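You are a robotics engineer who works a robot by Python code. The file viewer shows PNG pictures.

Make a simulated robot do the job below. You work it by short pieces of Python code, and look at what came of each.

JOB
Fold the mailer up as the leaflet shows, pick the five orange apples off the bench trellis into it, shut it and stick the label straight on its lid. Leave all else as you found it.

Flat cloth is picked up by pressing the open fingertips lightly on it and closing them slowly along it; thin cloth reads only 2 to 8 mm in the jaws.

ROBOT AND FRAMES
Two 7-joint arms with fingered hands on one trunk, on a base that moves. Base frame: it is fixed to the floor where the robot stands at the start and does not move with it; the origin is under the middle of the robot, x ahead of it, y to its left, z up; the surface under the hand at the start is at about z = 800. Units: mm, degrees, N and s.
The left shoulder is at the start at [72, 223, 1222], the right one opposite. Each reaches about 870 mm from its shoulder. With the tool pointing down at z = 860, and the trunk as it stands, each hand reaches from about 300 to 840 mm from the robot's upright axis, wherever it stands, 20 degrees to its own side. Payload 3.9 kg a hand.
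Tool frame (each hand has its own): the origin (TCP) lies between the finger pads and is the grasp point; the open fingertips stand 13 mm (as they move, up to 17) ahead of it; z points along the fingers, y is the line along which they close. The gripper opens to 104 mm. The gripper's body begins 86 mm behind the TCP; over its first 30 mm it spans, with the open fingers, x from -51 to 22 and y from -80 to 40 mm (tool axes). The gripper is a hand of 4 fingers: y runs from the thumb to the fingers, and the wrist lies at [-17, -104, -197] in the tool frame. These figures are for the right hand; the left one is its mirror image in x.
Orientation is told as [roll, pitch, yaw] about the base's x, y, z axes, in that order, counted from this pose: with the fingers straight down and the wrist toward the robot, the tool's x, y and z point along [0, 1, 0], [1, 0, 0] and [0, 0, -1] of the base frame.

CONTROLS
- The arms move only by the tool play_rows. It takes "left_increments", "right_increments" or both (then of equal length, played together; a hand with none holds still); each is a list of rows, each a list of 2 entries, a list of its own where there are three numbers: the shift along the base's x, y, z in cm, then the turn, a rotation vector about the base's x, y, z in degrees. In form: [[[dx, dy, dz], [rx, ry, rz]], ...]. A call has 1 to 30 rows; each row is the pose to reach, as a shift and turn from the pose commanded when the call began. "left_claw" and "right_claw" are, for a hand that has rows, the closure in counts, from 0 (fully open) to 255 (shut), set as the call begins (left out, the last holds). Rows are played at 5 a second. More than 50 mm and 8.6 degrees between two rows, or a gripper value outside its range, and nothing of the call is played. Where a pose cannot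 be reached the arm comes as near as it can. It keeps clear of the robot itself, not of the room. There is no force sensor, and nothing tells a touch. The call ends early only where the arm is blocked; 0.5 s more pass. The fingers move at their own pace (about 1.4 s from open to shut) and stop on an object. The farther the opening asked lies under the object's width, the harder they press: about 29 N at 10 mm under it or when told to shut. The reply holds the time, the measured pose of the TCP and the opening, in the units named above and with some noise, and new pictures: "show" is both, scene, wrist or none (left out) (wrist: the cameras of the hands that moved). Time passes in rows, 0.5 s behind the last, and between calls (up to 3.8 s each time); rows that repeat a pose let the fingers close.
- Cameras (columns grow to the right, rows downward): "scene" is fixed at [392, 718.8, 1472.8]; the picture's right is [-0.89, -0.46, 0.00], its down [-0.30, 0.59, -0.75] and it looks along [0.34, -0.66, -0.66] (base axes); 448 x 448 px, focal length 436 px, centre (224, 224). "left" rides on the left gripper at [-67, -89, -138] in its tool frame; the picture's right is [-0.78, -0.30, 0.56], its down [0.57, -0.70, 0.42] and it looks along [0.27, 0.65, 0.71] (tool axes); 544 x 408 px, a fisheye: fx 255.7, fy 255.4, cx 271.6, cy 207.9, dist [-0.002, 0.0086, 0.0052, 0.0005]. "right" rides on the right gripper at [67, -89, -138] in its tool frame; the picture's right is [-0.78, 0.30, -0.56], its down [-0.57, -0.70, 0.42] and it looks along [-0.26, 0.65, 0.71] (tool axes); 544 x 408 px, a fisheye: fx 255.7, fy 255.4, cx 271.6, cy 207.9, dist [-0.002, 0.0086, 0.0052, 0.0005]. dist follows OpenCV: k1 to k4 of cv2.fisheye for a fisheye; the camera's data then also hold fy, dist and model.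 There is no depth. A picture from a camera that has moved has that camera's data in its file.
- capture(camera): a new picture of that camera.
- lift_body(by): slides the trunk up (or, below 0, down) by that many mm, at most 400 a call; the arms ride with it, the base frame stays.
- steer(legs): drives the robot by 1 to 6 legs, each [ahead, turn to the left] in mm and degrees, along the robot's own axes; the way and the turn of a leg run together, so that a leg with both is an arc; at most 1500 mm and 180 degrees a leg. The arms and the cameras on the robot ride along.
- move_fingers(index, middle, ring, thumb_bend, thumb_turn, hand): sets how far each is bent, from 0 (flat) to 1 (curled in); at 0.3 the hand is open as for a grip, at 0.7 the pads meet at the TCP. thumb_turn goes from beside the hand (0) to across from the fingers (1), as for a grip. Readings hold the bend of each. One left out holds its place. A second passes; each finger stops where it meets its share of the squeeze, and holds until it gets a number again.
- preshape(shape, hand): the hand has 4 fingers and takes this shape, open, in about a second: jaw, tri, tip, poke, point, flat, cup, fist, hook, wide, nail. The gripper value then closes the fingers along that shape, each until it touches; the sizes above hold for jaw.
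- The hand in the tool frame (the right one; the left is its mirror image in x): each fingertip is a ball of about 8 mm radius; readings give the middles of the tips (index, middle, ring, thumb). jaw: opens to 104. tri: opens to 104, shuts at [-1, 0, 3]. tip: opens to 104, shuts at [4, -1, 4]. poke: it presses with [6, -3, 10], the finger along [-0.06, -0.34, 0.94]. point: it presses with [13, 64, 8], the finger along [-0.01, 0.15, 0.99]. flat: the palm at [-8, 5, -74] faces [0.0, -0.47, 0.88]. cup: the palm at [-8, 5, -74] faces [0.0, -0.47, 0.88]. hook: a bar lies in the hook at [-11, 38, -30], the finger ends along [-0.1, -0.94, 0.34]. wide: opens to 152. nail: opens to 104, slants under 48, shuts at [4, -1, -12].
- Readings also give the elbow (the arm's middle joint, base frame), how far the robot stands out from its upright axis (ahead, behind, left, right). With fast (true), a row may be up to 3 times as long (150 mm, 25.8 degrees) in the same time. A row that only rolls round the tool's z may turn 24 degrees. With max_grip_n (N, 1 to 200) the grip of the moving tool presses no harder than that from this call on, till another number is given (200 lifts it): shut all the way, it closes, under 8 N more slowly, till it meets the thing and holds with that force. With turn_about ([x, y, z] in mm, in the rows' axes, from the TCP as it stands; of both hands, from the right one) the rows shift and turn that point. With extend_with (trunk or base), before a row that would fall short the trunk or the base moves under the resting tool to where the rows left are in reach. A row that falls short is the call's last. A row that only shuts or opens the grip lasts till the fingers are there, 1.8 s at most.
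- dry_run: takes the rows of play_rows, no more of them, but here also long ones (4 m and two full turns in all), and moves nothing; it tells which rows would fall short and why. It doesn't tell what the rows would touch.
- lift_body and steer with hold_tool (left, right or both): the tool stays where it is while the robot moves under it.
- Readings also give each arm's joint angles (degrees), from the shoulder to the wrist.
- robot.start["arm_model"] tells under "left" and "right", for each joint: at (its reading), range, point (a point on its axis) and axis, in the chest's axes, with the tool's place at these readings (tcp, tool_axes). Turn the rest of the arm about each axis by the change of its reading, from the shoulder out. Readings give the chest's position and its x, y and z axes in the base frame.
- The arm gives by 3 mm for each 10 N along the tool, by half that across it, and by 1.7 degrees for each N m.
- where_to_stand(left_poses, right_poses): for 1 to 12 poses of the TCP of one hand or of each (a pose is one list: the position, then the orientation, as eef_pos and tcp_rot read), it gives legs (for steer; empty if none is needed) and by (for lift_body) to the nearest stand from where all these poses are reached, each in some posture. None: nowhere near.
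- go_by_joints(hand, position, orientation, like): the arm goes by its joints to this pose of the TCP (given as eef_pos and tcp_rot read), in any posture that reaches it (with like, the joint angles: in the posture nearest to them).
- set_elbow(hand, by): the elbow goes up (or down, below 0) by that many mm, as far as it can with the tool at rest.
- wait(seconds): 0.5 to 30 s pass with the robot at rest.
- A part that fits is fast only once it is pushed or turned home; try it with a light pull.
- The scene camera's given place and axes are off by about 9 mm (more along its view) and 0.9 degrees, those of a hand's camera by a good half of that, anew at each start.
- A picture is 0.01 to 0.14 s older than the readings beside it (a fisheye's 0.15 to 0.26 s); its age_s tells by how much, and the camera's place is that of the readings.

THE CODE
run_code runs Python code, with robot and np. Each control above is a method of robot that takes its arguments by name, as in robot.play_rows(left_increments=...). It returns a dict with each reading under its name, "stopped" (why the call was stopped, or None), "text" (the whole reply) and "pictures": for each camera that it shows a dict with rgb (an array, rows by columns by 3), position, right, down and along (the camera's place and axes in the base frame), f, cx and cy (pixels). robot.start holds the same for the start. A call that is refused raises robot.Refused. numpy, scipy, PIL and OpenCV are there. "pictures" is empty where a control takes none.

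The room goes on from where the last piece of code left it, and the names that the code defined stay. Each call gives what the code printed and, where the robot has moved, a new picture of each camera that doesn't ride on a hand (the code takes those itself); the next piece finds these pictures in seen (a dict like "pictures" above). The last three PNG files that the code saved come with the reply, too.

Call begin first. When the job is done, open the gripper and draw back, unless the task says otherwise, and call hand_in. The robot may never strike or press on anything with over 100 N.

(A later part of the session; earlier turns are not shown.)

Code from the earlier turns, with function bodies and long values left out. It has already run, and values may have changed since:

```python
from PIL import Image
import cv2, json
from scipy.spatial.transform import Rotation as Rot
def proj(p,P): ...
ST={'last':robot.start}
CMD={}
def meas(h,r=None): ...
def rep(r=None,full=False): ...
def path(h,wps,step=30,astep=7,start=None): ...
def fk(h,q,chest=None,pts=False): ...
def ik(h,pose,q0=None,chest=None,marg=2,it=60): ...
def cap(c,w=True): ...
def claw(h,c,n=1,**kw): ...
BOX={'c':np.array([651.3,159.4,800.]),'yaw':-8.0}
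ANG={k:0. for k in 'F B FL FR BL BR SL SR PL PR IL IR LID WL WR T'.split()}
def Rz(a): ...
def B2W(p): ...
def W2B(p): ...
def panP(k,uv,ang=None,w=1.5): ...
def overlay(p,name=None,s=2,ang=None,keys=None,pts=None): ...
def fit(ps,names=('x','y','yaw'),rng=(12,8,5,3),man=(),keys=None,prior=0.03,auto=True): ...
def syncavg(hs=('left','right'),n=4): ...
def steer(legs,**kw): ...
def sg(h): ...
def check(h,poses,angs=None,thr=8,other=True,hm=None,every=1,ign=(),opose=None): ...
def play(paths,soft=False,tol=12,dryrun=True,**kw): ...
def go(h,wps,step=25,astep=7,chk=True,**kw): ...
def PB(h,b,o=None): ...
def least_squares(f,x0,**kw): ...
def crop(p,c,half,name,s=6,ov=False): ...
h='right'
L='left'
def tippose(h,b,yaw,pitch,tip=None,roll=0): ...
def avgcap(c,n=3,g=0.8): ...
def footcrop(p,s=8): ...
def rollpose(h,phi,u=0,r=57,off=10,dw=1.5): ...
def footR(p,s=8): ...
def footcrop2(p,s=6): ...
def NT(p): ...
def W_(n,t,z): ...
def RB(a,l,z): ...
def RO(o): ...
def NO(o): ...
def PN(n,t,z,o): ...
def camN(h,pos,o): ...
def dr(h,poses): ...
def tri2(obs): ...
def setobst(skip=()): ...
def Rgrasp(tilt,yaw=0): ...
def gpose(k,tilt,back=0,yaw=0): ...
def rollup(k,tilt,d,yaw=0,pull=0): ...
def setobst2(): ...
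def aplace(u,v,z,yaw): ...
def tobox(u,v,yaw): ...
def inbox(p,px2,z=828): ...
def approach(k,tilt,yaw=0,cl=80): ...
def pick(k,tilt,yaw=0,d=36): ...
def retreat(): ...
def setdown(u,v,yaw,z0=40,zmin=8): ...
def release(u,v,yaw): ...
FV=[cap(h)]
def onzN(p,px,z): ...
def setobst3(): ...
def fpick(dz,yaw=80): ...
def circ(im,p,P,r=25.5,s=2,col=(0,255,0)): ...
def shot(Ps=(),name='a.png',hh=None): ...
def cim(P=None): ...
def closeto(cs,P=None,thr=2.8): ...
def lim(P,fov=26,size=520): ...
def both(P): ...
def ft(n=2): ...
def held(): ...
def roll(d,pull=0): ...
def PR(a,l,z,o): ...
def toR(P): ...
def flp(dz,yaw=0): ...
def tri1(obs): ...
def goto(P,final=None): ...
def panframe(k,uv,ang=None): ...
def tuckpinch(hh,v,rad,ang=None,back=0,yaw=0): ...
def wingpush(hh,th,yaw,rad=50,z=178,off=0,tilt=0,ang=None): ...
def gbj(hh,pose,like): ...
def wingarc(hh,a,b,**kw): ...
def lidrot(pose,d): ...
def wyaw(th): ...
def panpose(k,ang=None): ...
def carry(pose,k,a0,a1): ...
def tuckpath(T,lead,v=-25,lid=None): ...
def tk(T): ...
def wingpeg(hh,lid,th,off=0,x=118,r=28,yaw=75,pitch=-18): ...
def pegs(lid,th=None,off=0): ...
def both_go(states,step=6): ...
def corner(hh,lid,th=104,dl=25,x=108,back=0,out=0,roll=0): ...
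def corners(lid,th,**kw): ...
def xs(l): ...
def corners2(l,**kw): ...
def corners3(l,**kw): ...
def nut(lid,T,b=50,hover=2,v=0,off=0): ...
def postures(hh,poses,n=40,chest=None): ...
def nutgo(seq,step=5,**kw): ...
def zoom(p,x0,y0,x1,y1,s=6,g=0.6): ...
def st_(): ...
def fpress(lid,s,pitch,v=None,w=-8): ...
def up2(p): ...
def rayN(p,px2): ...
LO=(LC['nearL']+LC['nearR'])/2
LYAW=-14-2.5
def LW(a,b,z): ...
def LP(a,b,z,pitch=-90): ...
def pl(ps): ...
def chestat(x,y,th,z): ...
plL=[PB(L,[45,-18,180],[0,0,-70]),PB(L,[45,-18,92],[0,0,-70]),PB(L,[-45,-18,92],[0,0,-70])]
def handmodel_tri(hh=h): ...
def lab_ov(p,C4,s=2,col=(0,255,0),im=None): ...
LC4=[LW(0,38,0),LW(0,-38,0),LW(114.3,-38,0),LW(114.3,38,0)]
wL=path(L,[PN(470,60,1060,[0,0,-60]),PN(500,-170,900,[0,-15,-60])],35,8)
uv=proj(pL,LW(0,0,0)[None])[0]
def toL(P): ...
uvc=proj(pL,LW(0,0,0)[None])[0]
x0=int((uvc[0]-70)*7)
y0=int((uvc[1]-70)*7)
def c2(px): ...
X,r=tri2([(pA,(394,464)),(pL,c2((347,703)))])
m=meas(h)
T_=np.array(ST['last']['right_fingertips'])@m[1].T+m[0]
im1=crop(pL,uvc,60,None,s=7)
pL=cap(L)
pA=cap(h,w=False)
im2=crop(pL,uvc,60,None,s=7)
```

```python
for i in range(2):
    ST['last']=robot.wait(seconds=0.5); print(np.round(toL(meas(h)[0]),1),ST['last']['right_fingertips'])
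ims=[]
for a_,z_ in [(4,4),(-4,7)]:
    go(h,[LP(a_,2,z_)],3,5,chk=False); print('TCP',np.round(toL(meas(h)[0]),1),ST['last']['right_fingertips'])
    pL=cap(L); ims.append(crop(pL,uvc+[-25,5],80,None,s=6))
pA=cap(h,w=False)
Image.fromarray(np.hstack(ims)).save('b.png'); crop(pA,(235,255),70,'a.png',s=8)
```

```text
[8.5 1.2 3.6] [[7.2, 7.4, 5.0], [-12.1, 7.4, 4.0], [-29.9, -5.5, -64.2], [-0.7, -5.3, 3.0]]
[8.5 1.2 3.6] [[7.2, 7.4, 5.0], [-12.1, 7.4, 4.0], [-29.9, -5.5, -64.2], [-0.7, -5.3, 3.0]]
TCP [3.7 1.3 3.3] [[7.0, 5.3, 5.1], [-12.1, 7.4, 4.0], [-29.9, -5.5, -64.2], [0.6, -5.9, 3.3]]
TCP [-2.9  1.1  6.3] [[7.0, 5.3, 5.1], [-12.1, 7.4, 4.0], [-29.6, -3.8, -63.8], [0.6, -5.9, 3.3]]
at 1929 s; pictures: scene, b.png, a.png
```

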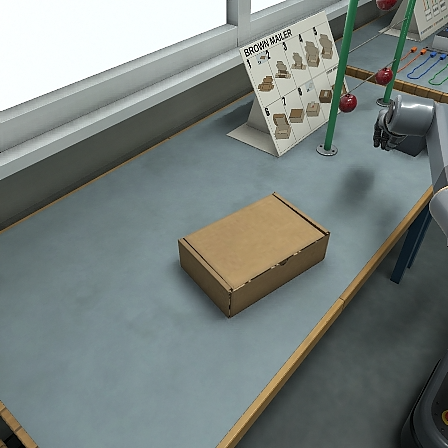

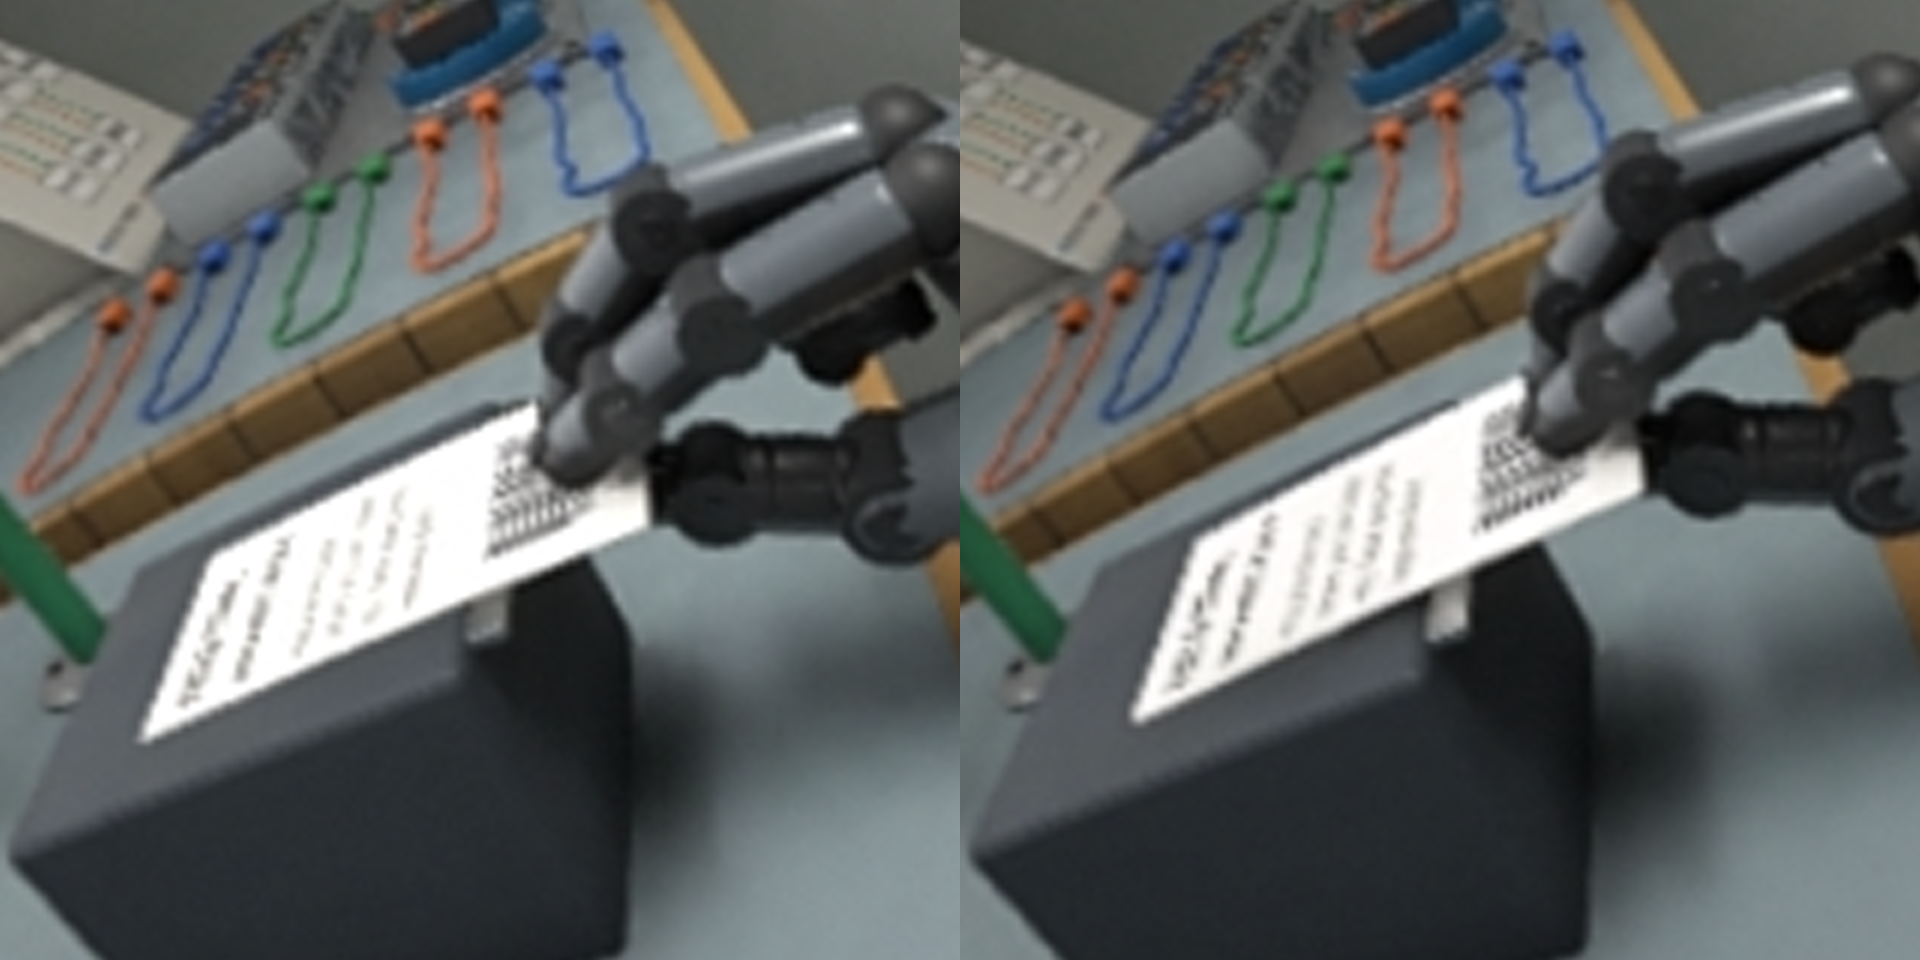

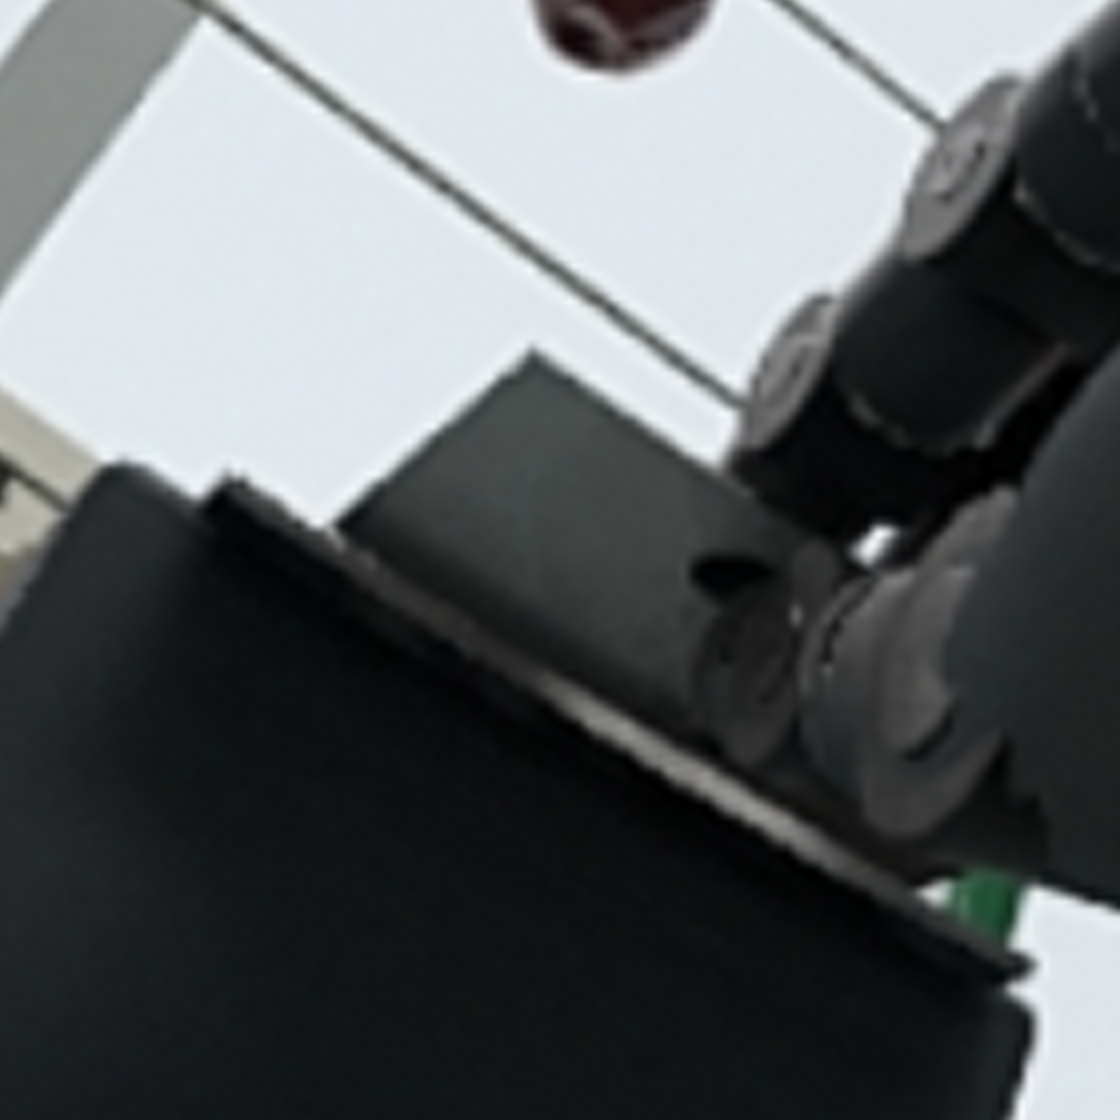

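```python
go(h,[LP(-20,2,18),LP(-35,2,45)],5,5,chk=False); print('TCP',np.round(toL(meas(h)[0]),1),ST['last']['right_fingertips'])
pL=cap(L); pA=cap(h,w=False); mA=meas(h)
Image.fromarray(up2(pA)).save('a.png'); Image.fromarray(up2(pL)).save('b.png')
```

```text
TCP [-35.8   0.1  44.5] [[7.0, 5.3, 5.1], [-12.1, 7.4, 4.0], [-29.6, -3.8, -63.8], [0.6, -5.9, 3.3]]
at 1932 s; pictures: scene, a.png, b.png
```

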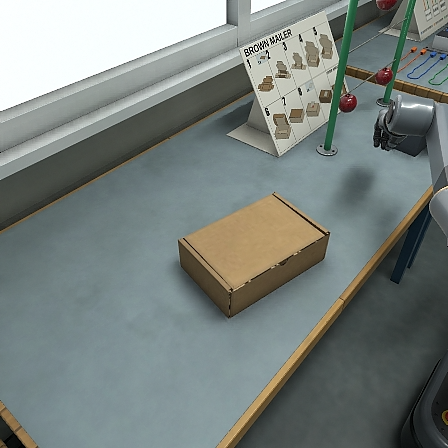

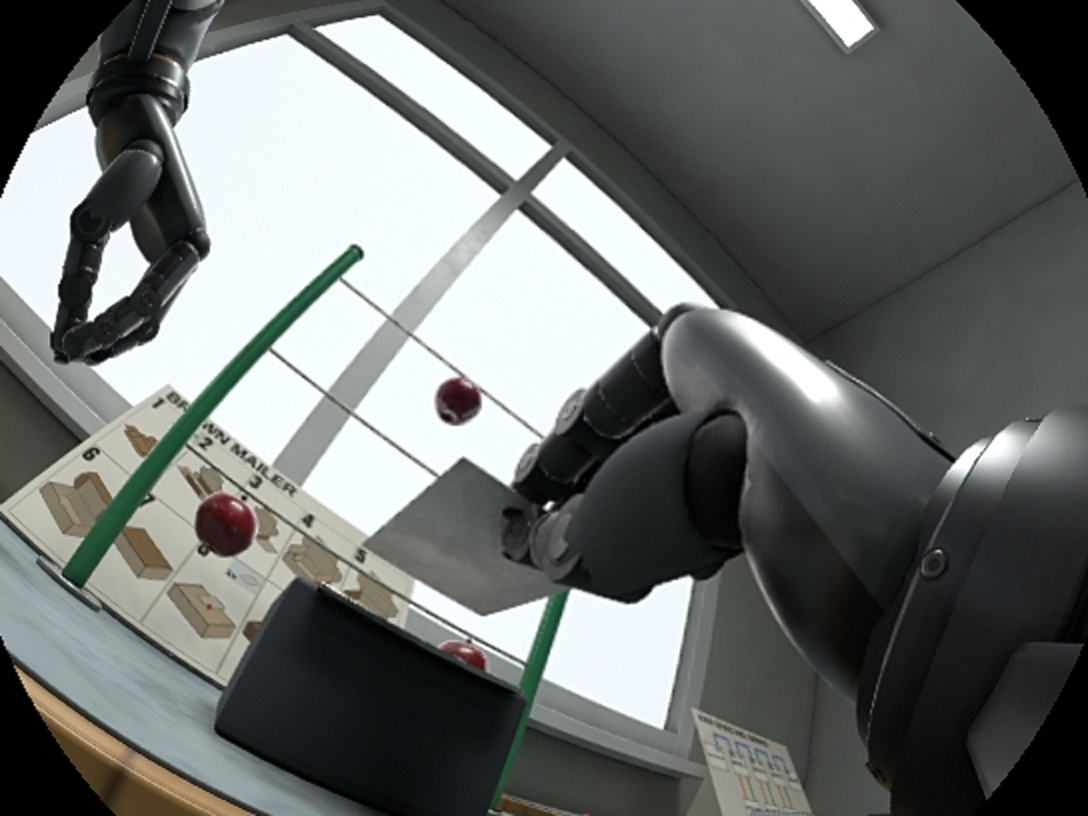

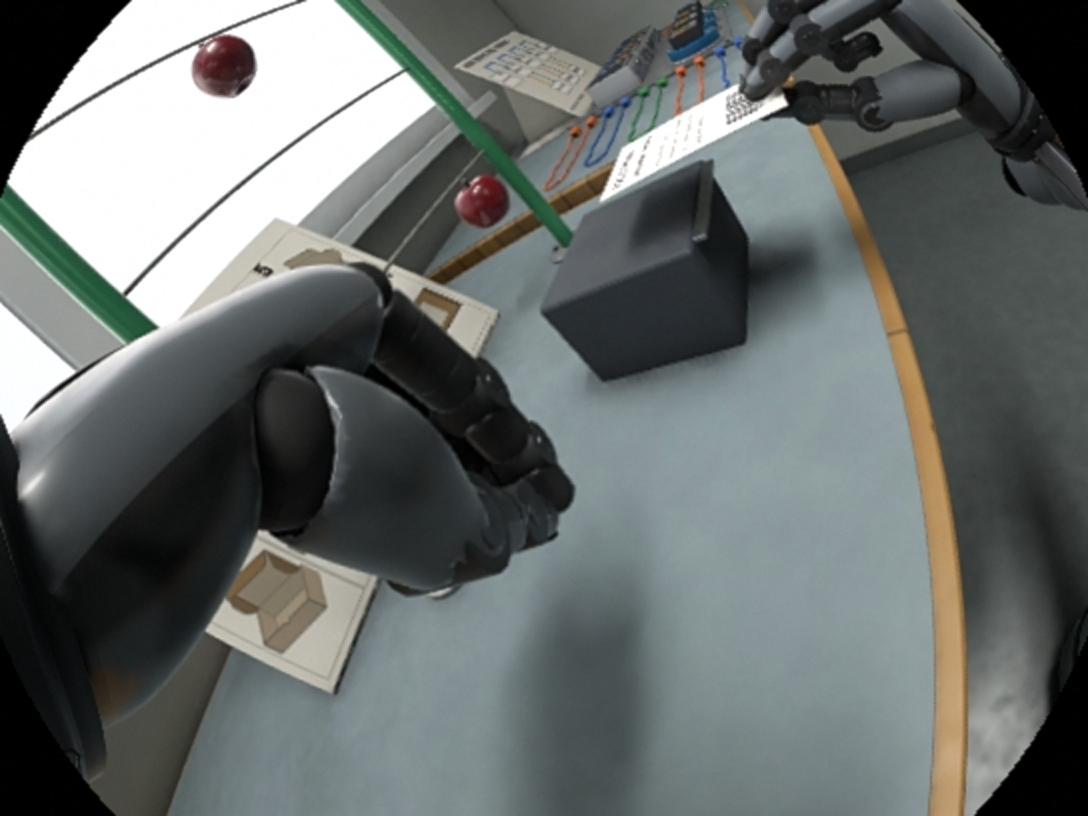

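```python
LD=np.array([[0,38.1,0],[0,-38.1,0],[114.3,-38.1,0],[114.3,38.1,0]])  # nearL nearR farR farL
R_l0=np.array([[0,1,0],[0,0,1],[1,0,0.]])  # label axes in tool frame (a->z, b->x, up->y)
def labW(x,m,P=None):
    P=LD if P is None else np.atleast_2d(P)
    return (P@(R_l0@Rot.from_rotvec(np.radians(x[3:])).as_matrix()).T+x[:3])@m[1].T+m[0]
def fitlab(obs,m,x0):
    f=lambda x: np.concatenate([proj(p,labW(x,m)[i][None])[0]-((np.array(px,float)+0.5)/2-0.5) for p,i,px in obs]+[(x-x0)*0.02])
    s=least_squares(f,x0); print('lab',np.round(s.x,1),'res',np.round(s.fun[:-6],1)); return s.x
XL=fitlab([(pA,0,(463,457)),(pA,3,(363,543)),(pA,2,(483,616)),(pL,3,(600,201)),(pL,2,(622,149)),(pL,0,(788,104))],mA,np.array([-1,0,-7.5,0,0,0.]))
qR=np.array(ST['last']['right_joint angles'])
plR=[PB(h,[-70,-18,190],[0,-90,0]),PB(h,[-48,-18,110],[0,-75,0]),PB(h,[-110,-18,120],[0,-75,0])]
for u_,v_,dh in [(-600,100,0),(-620,170,-5),(-580,170,-10),(-560,200,-20),(-600,230,-20),(-540,280,-30)]:
    b=B2W([u_,v_,0]); th=BOX['yaw']+dh; print('stand',u_,v_,dh,np.round(NT(b)))
    for z in (1230,):
        ch=chestat(b[0],b[1],th,z)
        for hh,pp,q in [(h,plR,qR),(L,plL,np.array([60,30,-47,60,91,-72,-60.]))]:
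            r=[]
            for ps in pp:
                q,e=ik(hh,ps,q,ch,it=120); r.append((np.round(q).astype(int).tolist(),round(e)))
            el=Rz(th).T@(fk(hh,q,ch,True)[2][3]-[b[0],b[1],0])
            print('  ',hh,r[1],[x[1] for x in r],'elbow',np.round(el))
```

```text
lab [-0.1 -1.  -7.1  0.3  2.   0.7] res [ 0.8 -0.5 -1.1  0.3  0.3  0.7 -1.1 -0.1 -0.1 -0.7  0.4  1. ]
stand -600 100 0 [  6. 509. 800.]
   right ([23, 44, -73, 88, -86, -78, 134], 0) [0, 0, 0] elbow [ 161. -416. 1031.]
   left ([64, 13, -58, 60, 73, -54, -21], 0) [0, 0, 0] elbow [ 332.  274. 1092.]
stand -620 170 -5 [  2. 582. 800.]
   right ([27, 48, -74, 83, -87, -73, 144], 0) [0, 0, 0] elbow [ 174. -432. 1055.]
   left ([70, 5, -57, 43, 76, -51, -24], 0) [0, 0, 0] elbow [ 342.  241. 1101.]
stand -580 170 -10 [ 41. 573. 800.]
   right ([26, 46, -76, 87, -90, -72, 142], 0) [0, 0, 0] elbow [ 173. -428. 1049.]
   left ([60, 21, -59, 72, 65, -52, -5], 0) [0, 0, 0] elbow [ 322.  296. 1085.]
stand -560 200 -20 [ 67. 598. 800.]
   right ([31, 42, -78, 83, -95, -67, 146], 0) [0, 0, 0] elbow [ 196. -415. 1048.]
   left ([52, 33, -57, 85, 57, -53, 6], 0) [0, 0, 0] elbow [ 295.  344. 1078.]
stand -600 230 -20 [ 35. 636. 800.]
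   right ([35, 41, -77, 76, -94, -64, 153], 0) [0, 0, 0] elbow [ 213. -410. 1056.]
   left ([59, 25, -57, 68, 64, -51, -2], 0) [0, 0, 0] elbow [ 320.  312. 1090.]
stand -540 280 -30 [104. 672. 800.]
   right ([37, 42, -80, 78, -101, -62, 159], 0) [0, 0, 0] elbow [ 221. -417. 1069.]
   left ([50, 36, -56, 87, 51, -53, 17], 0) [0, 0, 0] elbow [ 293.  346. 1076.]
at 1932 s; pictures: none, as the robot has not moved
```

```python
go(h,[LP(-45,2,60)],8,5,chk=False)
go(L,[PN(470,-100,1000,[0,-10,-60]),PR(470,230,1030,[0,-10,-55])],35,8)
r=robot.lift_body(by=60); ST['last']=r; syncavg(n=2); rep(full=True)
print(np.round(toR(CMD[h][0])),np.round(toR(CMD[L][0])))
b=B2W([-600,70,0]); print(goto(b),np.round(NT(b)))
pA=cap(h); Image.fromarray(up2(pA)).save('a.png')
Image.fromarray(cv2.resize(FV[-1]['rgb'][0:70,200:420],None,fx=6,fy=6,interpolation=cv2.INTER_CUBIC)).save('b.png')
print('plants',[np.round(onzN(FV[-1],px,800)) for px in [(660,85),(600,22)]])
```

```text
check left 10 {} q [ -9.  98.  13. 132. 113. -42. -20.]
left [ 411.   -14.1 1089.6] [  0.1 -10.1 -68.3] gap 0.1 err [0. 0. 0.] [ 0. -0. -0.]
   j [-8.1, 93.0, 13.0, 132.9, 109.5, -46.2, -19.1] elb [105.2, 345.4, 1267.1] bend [0.71, 0.71, 0.71, 0.7, 1.0] tips [[-7.3, 5.5, 2.6], [10.2, 4.1, 4.1], [30.8, 3.5, -0.1], [0.6, -0.7, 1.6]]
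right [ 284.2 -469.8  992.3] [-152.4  -89.9  135.8] gap 0.0 err [0. 0. 0.] [ 0. -0. -0.]
   j [13.5, 66.0, -74.0, 101.9, -95.9, -97.6, 141.6] elb [-78.2, -622.2, 1108.5] bend [0.7, 0.7, 1.0, 0.7, 1.0] tips [[7.0, 5.3, 5.1], [-12.1, 7.4, 4.0], [-29.6, -3.8, -63.8], [0.4, -5.3, 3.0]]
t 1938.1 base [-98.6, -132.2, -13.1] chest [-98.5, -132.8, 1247.6] stopped None
[ 449. -242.  992.] [ 470.  231. 1090.]
(83.4, 635) [ -1. 480. 800.]
plants [array([766., 742., 800.]), array([575., 953., 800.])]
at 1939 s; pictures: scene, a.png, b.png
```

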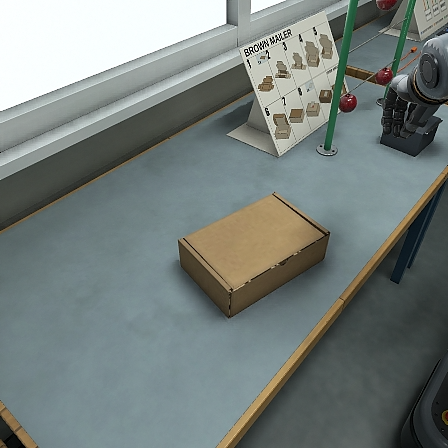

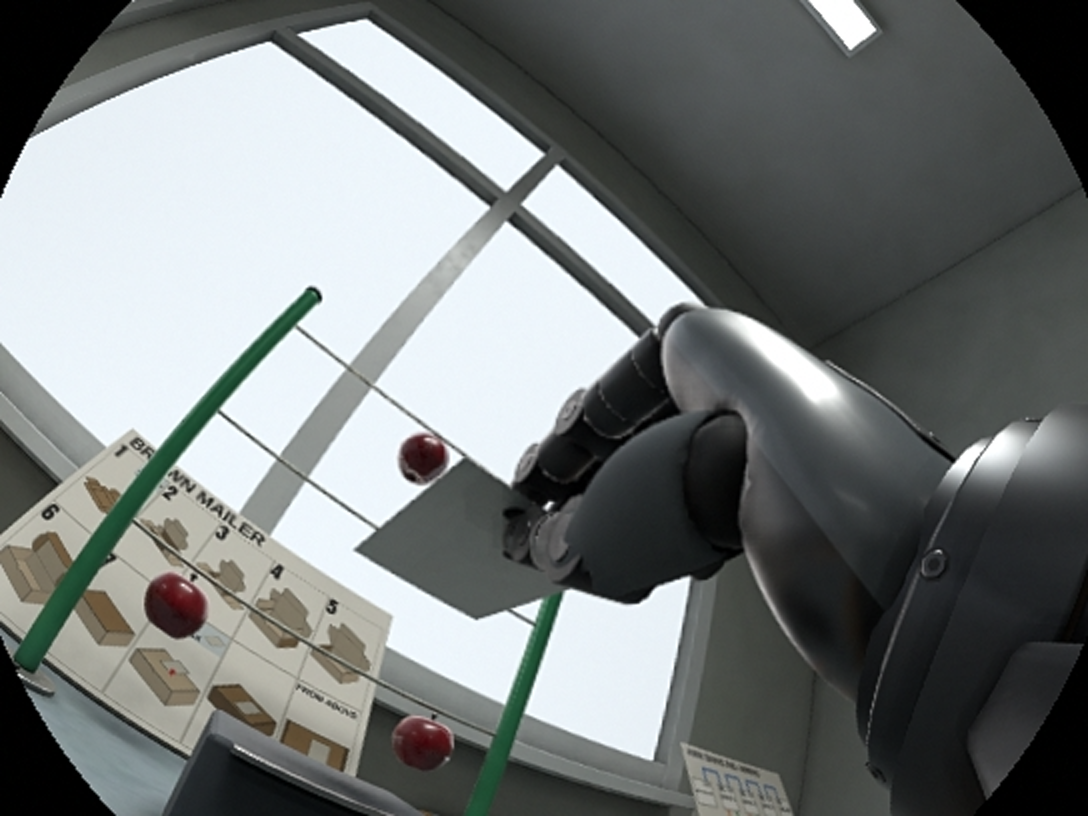

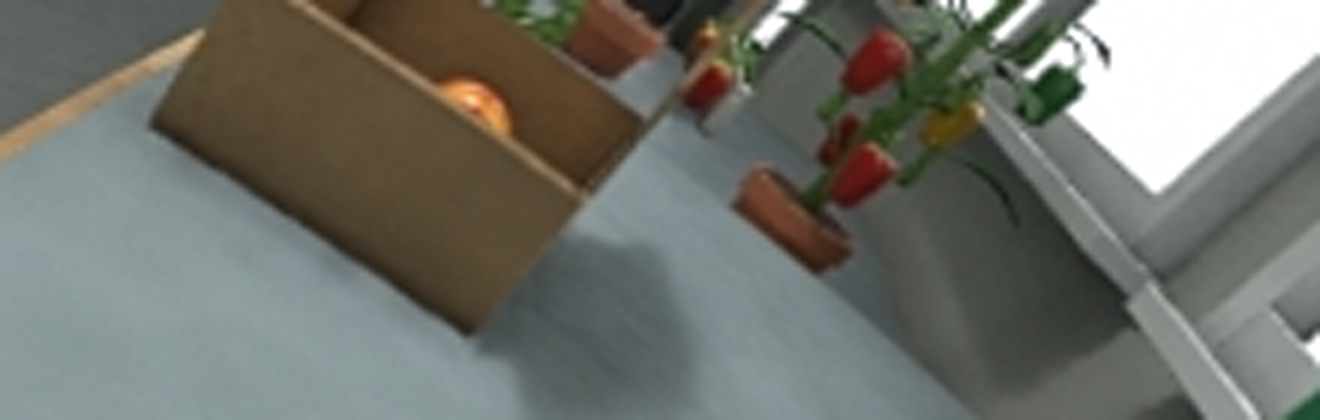

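```python
ims=[crop(pA,(225,270),65,None,s=5)]
for i in range(2):
    ST['last']=robot.wait(seconds=3); p_=cap(h,w=False); ims.append(crop(p_,(225,270),65,None,s=5)); print(ST['last']['right_fingertips'])
Image.fromarray(np.hstack(ims)).save('a.png')
```

```text
[[7.0, 5.3, 5.1], [-12.1, 7.4, 4.0], [-29.6, -3.8, -63.8], [0.4, -5.3, 3.0]]
[[7.0, 5.3, 5.1], [-10.6, 6.1, 3.7], [-29.6, -3.8, -63.8], [0.8, -7.0, 1.4]]
at 1945 s; pictures: scene, a.png
```

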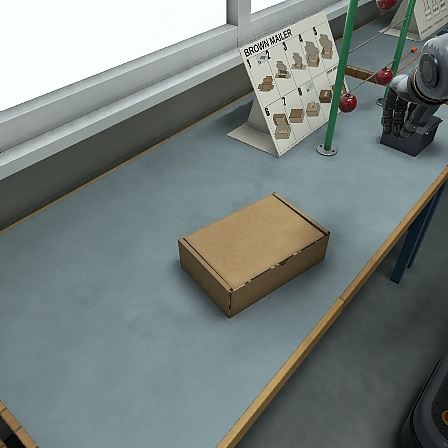

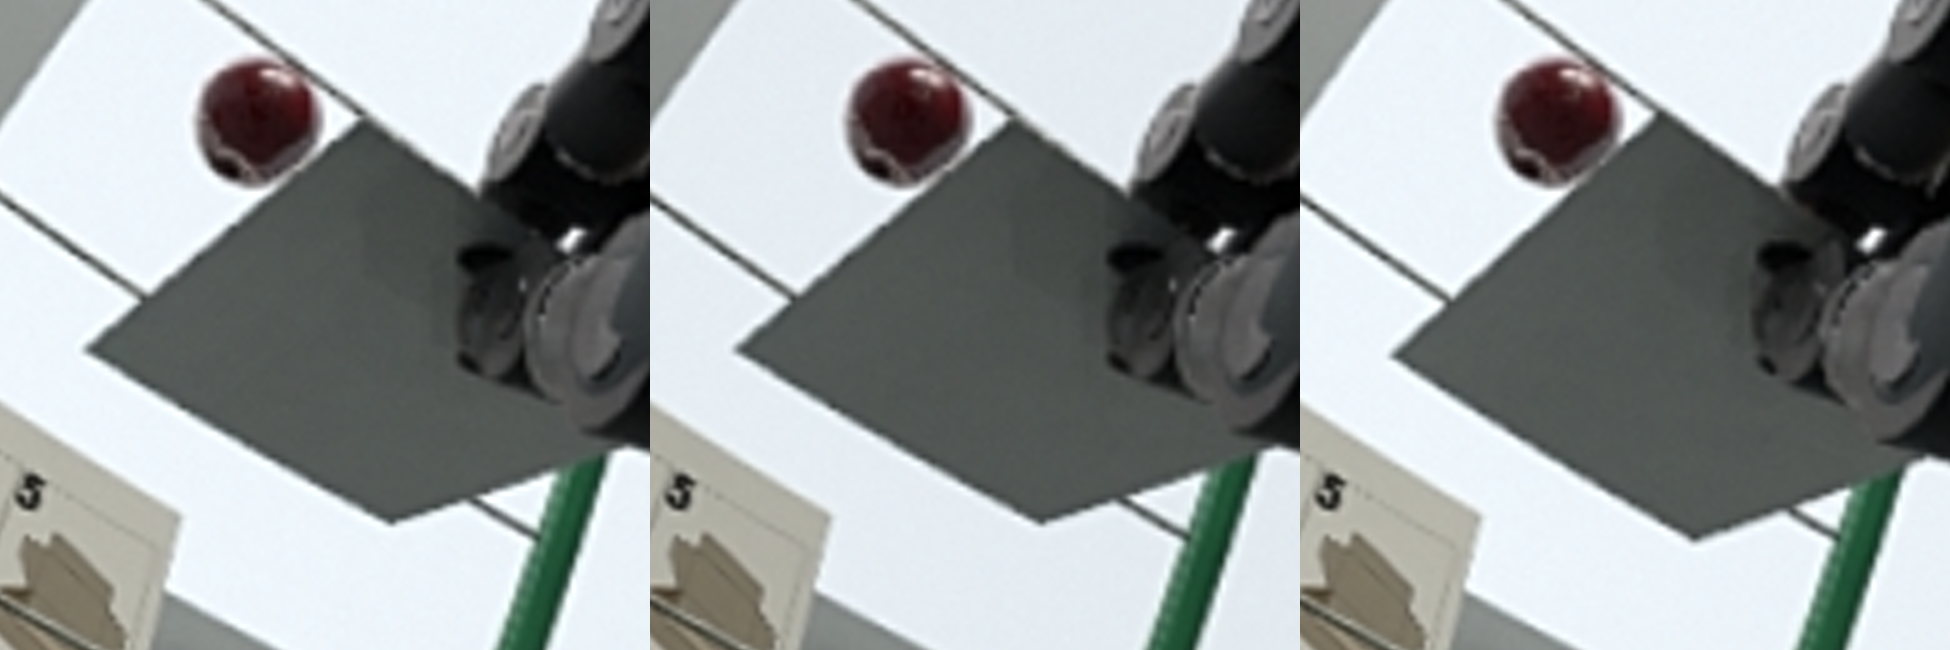

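```python
b=B2W([-600,70,0]); a_,d_=goto(b); th=ST['last']['robot x, y, heading'][2]
steer([[0,a_],[d_,0],[0,float(BOX['yaw']-(th+a_))]])
print(np.round(W2B(RB(0,0,800)))); rep(full=True)
pA=cap(h); pL=cap(L,w=False); Image.fromarray(up2(pA)).save('a.png'); Image.fromarray(up2(pL)).save('b.png')
print(np.round(W2B(CMD[h][0])),np.round(W2B(CMD[L][0])))
```

```text
[] None [113.2, 459.8, -27.7]
[-599.   63.    0.]
left [ 635.1  453.3 1089.3] [  0.2 -10.1 -82.5] gap 0.1 err [0.1 0.1 0. ] [ 0.  0. -0.]
   j [-8.0, 92.9, 13.0, 133.0, 109.4, -46.3, -19.0] elb [425.8, 879.9, 1265.2] bend [0.71, 0.71, 0.71, 0.7, 1.0] tips [[-7.1, 6.2, 2.9], [10.2, 4.1, 4.1], [30.8, 3.5, -0.1], [0.6, -0.7, 1.6]]
right [403.4  42.  991.6] [-155.4  -89.9  124.8] gap 0.0 err [-0.1  0.   0. ] [-0.  0. -0.]
   j [13.5, 66.0, -73.9, 102.0, -95.9, -97.5, 141.6] elb [10.2, -17.2, 1112.5] bend [0.7, 0.7, 1.0, 0.7, 1.0] tips [[6.8, 4.8, 5.3], [-10.8, 7.0, 3.8], [-29.6, -3.8, -63.8], [0.2, -5.6, 2.7]]
t 1956.7 base [113.2, 459.8, -27.7] chest [111.5, 462.3, 1247.4] stopped None
[-151. -178.  192.] [-130.  293.  289.]
at 1957 s; pictures: scene, a.png, b.png
```

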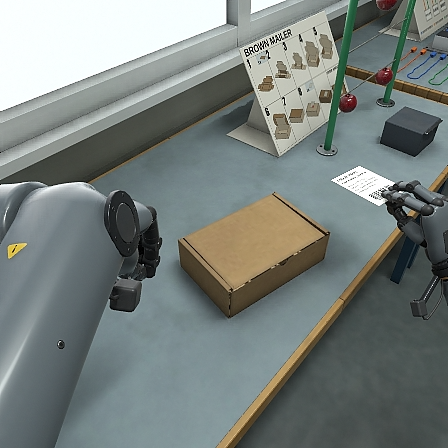

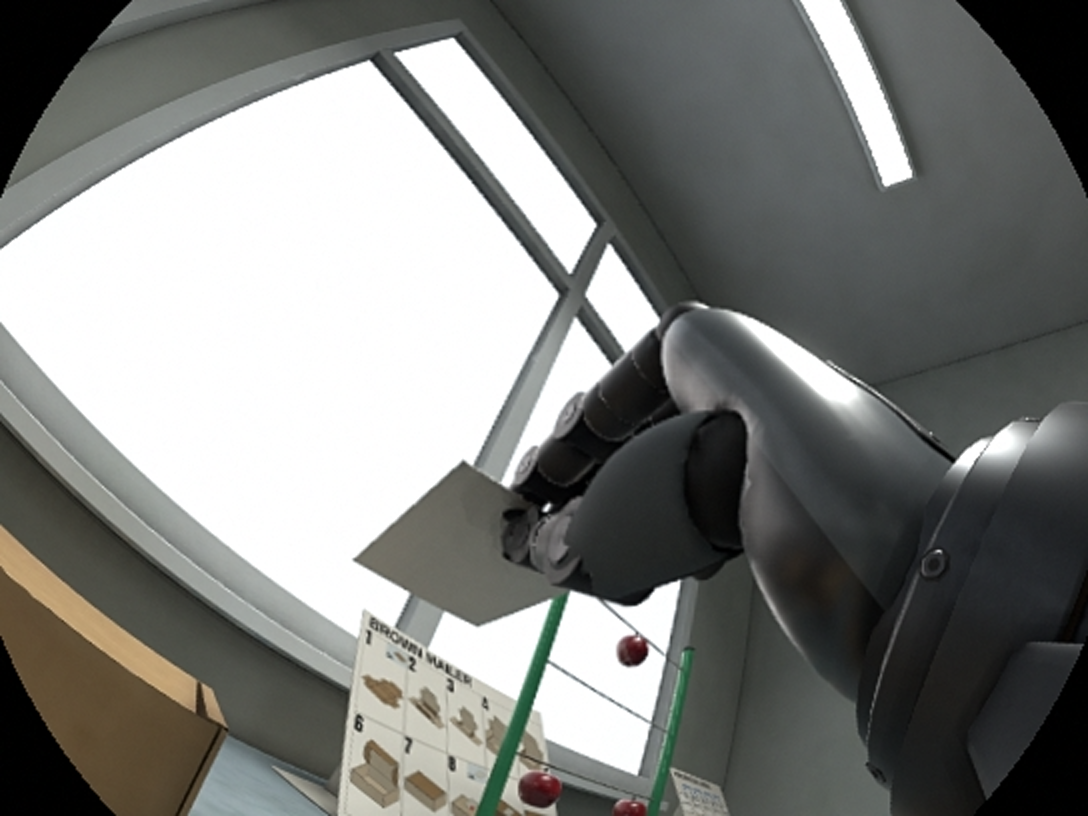

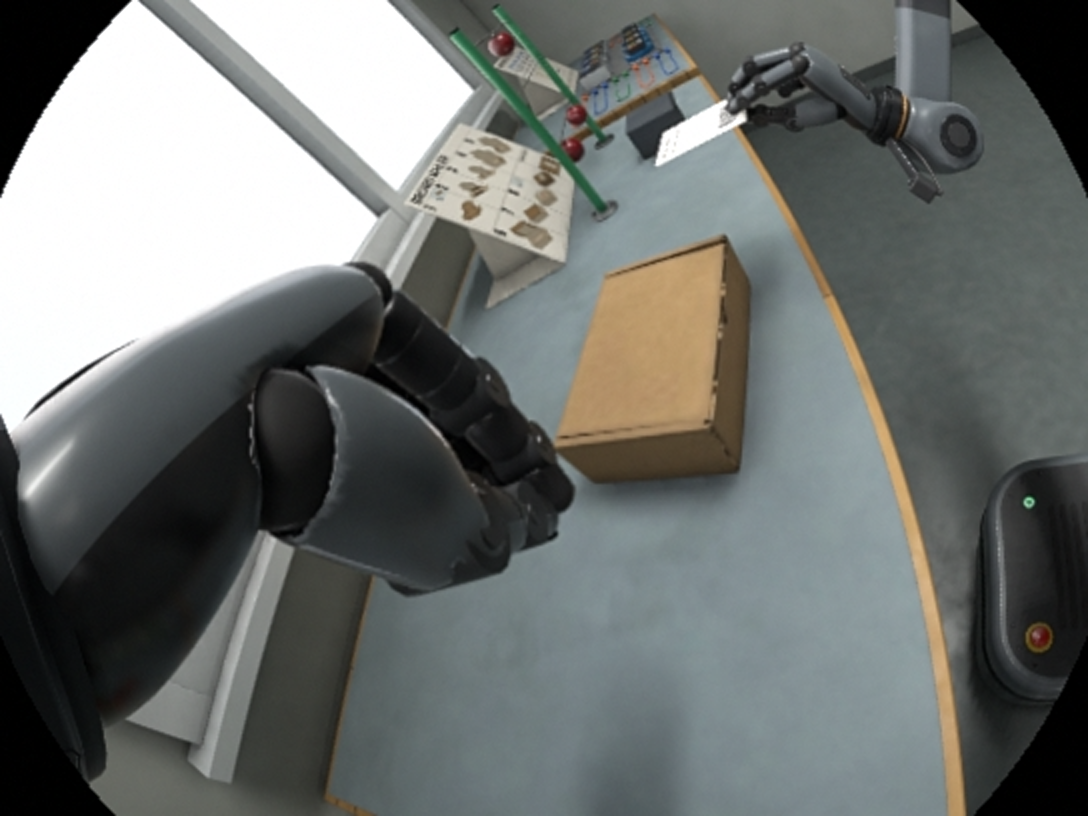

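```python
ANG['LID']=91.5
wR=path(h,[PB(h,[-100,-90,185],[0,-88,0]),PB(h,[-45,-18,150],[0,-82,0])],20,5)
wR2=path(h,[PB(h,[-42,-18,108],[0,-80,0]),PB(h,[-110,-18,115],[0,-80,0])],25,5,start=wR[-1]); print(dr(h,wR+wR2)); check(h,wR+wR2,hm=handmodel_tri(),thr=15)
wL=path(L,[PB(L,[0,170,230],[0,-5,-70]),PB(L,[70,60,150],[0,0,-75])],30,7)
wL2=path(L,[PB(L,[55,-18,130],[0,0,-75]),PB(L,[55,-18,92],[0,0,-75])],30,7,start=wL[-1]); print(dr(L,wL+wL2)); check(L,wL+wL2,opose=wR2[1])
```

```text
ok
check right 16 {'table/fore': (12.7, 11), 'table/wrist': (12.7, 11), 'F/thumb0': (0.8, 12), 'F/thumb1': (-3.6, 12), 'F/thumb2': (3.1, 13), 'LID/thumb0': (6.3, 12), 'LID/thumb1': (-0.5, 12), 'LID/thumb2': (2.2, 12), 'LID/thumbtip': (14.8, 12), 'T/thumb0': (6.3, 12), 'T/thumb1': (0.1, 12), 'T/thumb2': (7.6, 12)} q [ 20.  38. -78.  85. -93. -87. 132.]
ok
check left 18 {'B/ringtip': (3.5, 17), 'LID/index3': (5.3, 17), 'LID/indextip': (0.6, 17), 'LID/middle3': (3.6, 17), 'LID/middletip': (-0.9, 17), 'LID/ringtip': (3.5, 17), 'LID/thumb2': (6.4, 17), 'LID/thumbtip': (1.8, 17)} q [ 64.  16. -58.  56.  82. -54. -34.]
at 1957 s; pictures: scene
```

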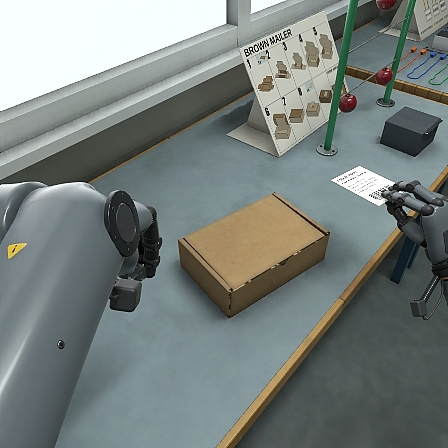

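```python
wR=path(h,[PB(h,[-100,-90,185],[0,-86,0]),PB(h,[-42,-18,155],[0,-74,0])],18,4)
wR2=path(h,[PB(h,[-40,-18,118],[0,-74,0]),PB(h,[-110,-18,125],[0,-74,0])],25,5,start=wR[-1]); check(h,wR+wR2,hm=handmodel_tri(),thr=15)
play({h:wR}); 
wL=path(L,[PB(L,[0,190,230],[0,-5,-70]),PB(L,[90,110,150],[0,0,-75])],30,7); check(L,wL); play({L:wL}); rep(full=True)
pL=cap(L); pA=cap(h,w=False); pS=cap('scene',w=False); mA=meas(h)
Image.fromarray(up2(pA)).save('a.png'); Image.fromarray(up2(pL)).save('b.png'); crop(pS,(265,245),100,'c.png',s=6)
```

```text
check right 17 {'F/thumb0': (11.2, 13), 'F/thumb1': (10.6, 13), 'LID/thumb1': (12.1, 13), 'LID/thumb2': (14.6, 13), 'T/thumb1': (13.1, 13)} q [ 19.  42. -78.  93. -88. -83. 127.]
check left 11 {} q [ 64.  30. -51.  61.  89. -64. -43.]
left [748.  188.2 949.6] [   0.1    0.  -102. ] gap 0.1 err [-0.8 -1.8 -0.4] [-0.  -0.1 -0.1]
   j [62.9, 29.7, -48.6, 62.0, 87.2, -65.5, -42.4] elb [560.7, 560.7, 1162.3] bend [0.71, 0.71, 0.71, 0.7, 1.0] tips [[-7.1, 6.2, 2.9], [10.2, 4.1, 4.1], [30.8, 3.5, -0.1], [0.6, -0.7, 1.6]]
right [573.4 136.5 955.9] [  0.5 -74.2 -27.3] gap 0.0 err [0.2 1.  0.9] [ 0.  -0.2  0. ]
   j [25.3, 40.8, -72.9, 91.2, -82.7, -76.5, 126.7] elb [115.7, 32.2, 1037.3] bend [0.7, 0.7, 1.0, 0.7, 1.0] tips [[6.8, 4.8, 5.3], [-10.8, 7.0, 3.8], [-29.6, -3.8, -63.8], [0.2, -5.6, 2.7]]
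t 1963.5 base [113.2, 459.8, -27.6] chest [112.3, 462.6, 1243.8] stopped None
at 1964 s; pictures: scene, a.png, b.png, c.png
```

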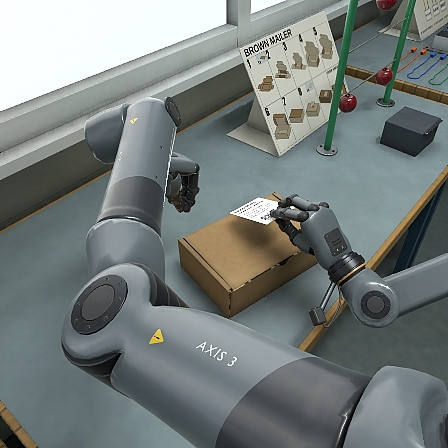

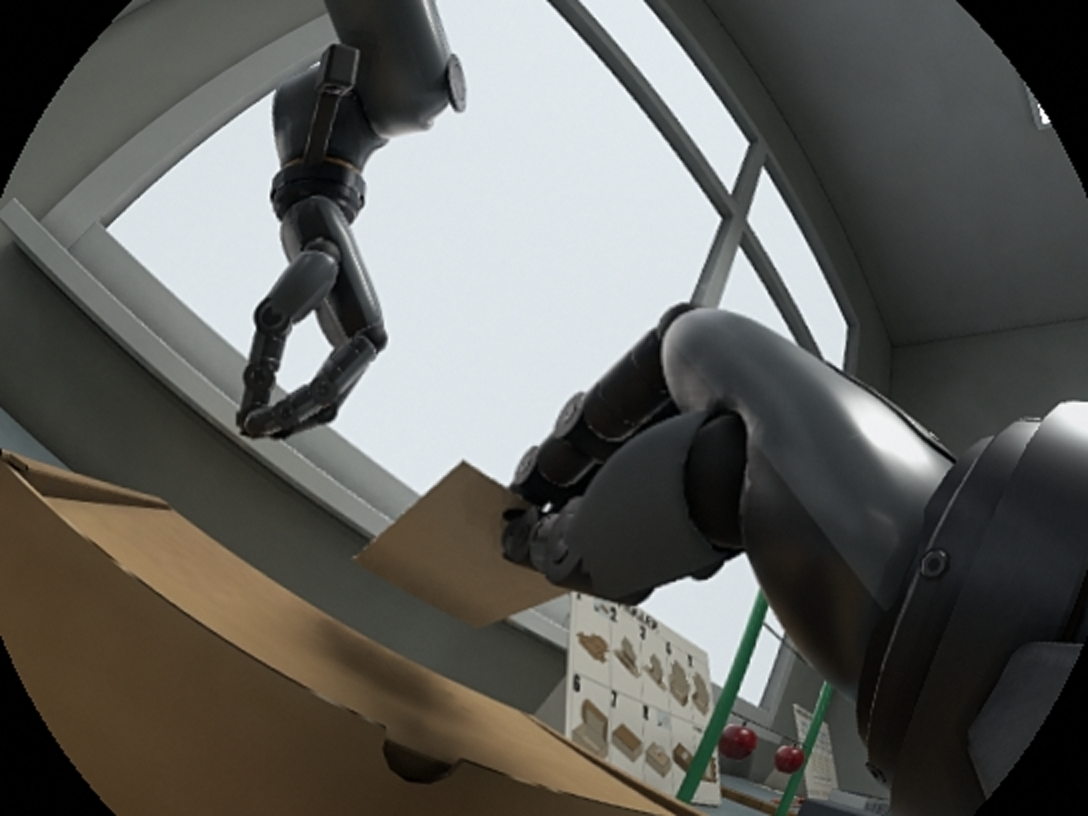

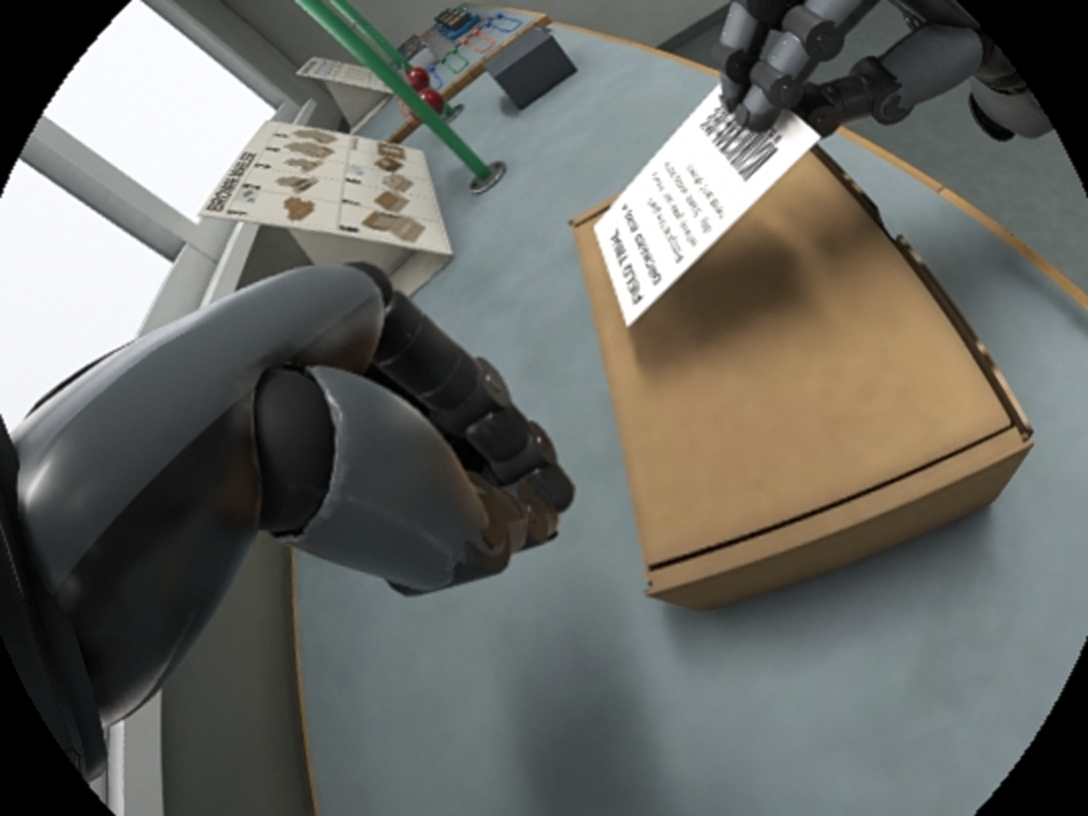

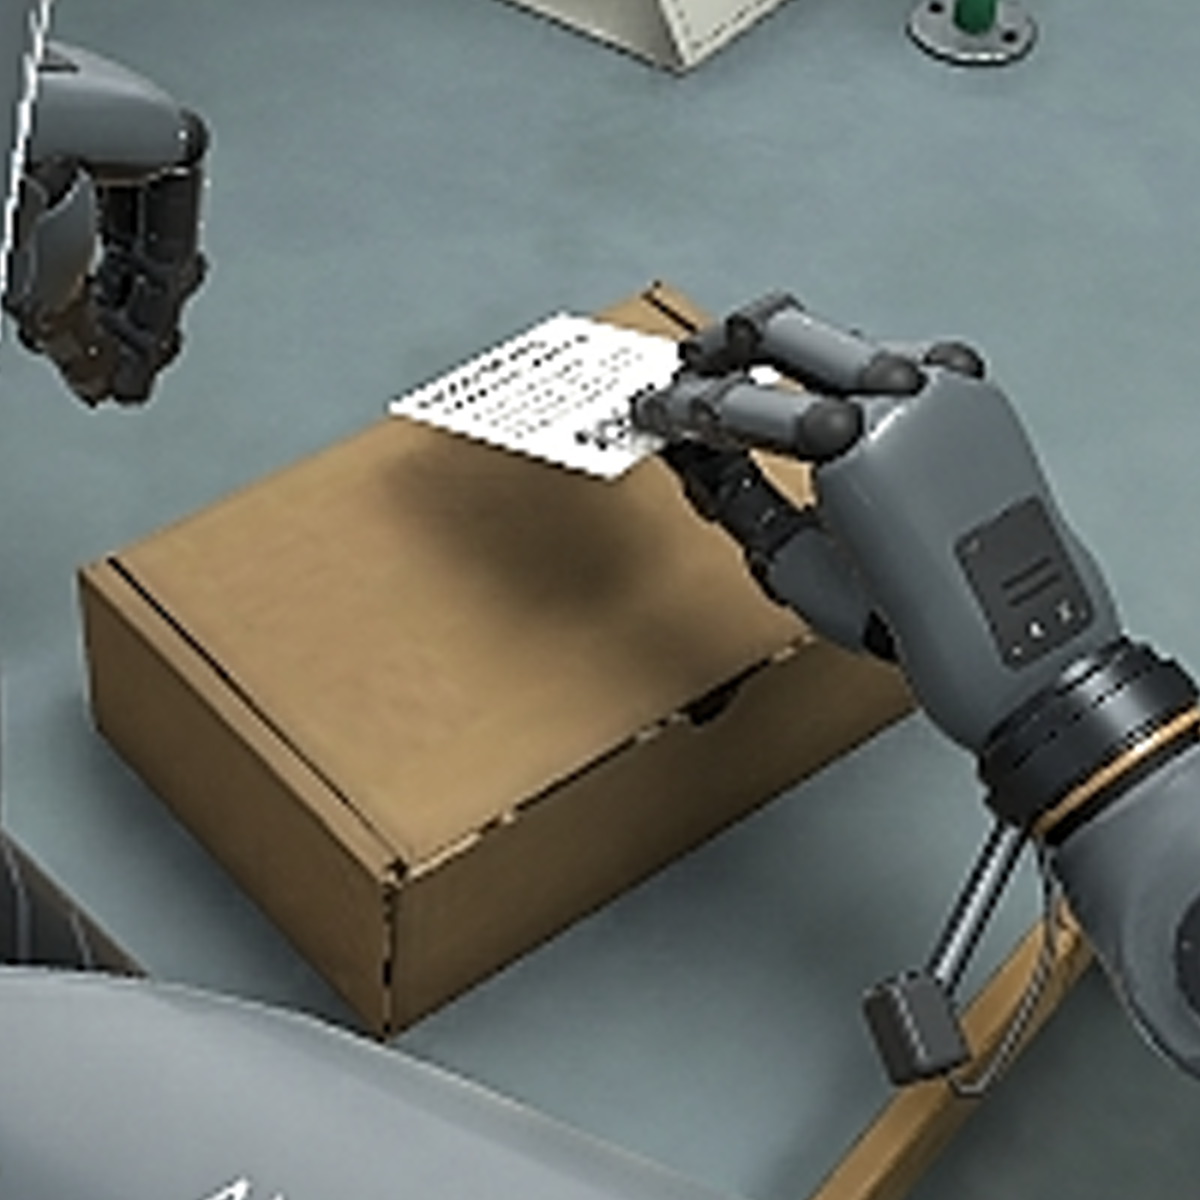

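```python
fit([pL,pA,pS],['x','y','yaw'],rng=(5,3),keys=['F','B','SL','SR','base','PL','PR'])
def s2(px,c=(265,245),half=100,s=6): return ((np.array(px)+[(c[0]-half)*s,(c[1]-half)*s]+0.5)/s*2-0.5)
obs=[(pA,0,(463,459.5)),(pA,3,(355,557)),(pA,2,(477,629)),(pL,3,(628,326)),(pL,2,(593.5,229)),(pL,0,(821.5,137)),(pS,3,s2((386,410))),(pS,2,s2((563,311))),(pS,0,s2((612,480)))]
XL=fitlab(obs,mA,XL)
C=np.array([W2B(x) for x in labW(XL,mA)]); print(np.round(C,1))
d=C[2]-C[3]; print('far edge yaw',np.degrees(np.arctan2(d[0],-d[1])),'roll',d[2]); d=C[3]-C[0]; print('long yaw',np.degrees(np.arctan2(d[1],d[0])),'pitch',np.degrees(np.arctan2(-d[2],d[0])))
Image.fromarray(lab_ov(pL,labW(XL,mA),im=overlay(pL,s=2),col=(255,0,0))).save('b.png')
Image.fromarray(lab_ov(pA,labW(XL,mA),im=overlay(pA,s=2),col=(255,0,0))).save('a.png')
for x in (165,240,315): print(np.round(W2B(panP('LID',(x,0),w=0)[0]),1))
```

```text
fit {'x': 620.9, 'y': 133.5, 'yaw': -26.6} med res 0.46 {'F': 2, 'B': 62, 'SL': 33, 'SR': 8, 'PR': 7, 'PL': 5, 'base': 2}
lab [-1.8 -1.  -6.2 -1.1  6.4  1. ] res [ 1.3 -0.1 -1.   0.4  0.3 -0.4 -0.6  0.2  0.5 -0.6  0.3  0.9  0.  -0.6 -0.5  0.8 -0.7 -0.3]
[[-50.7  17.6 156.1]
 [-49.3 -58.5 156.8]
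 [ 56.5 -57.  113.6]
 [ 55.1  19.2 112.9]]
far edge yaw 1.0713195041701176 roll 0.7178583815253887
long yaw 0.8505490170115967 pitch 22.246354185748547
[76.9  0.  80.9]
[ 1.9  0.  79.8]
[-73.1   0.   78.7]
at 1964 s; pictures: b.png, a.png
```

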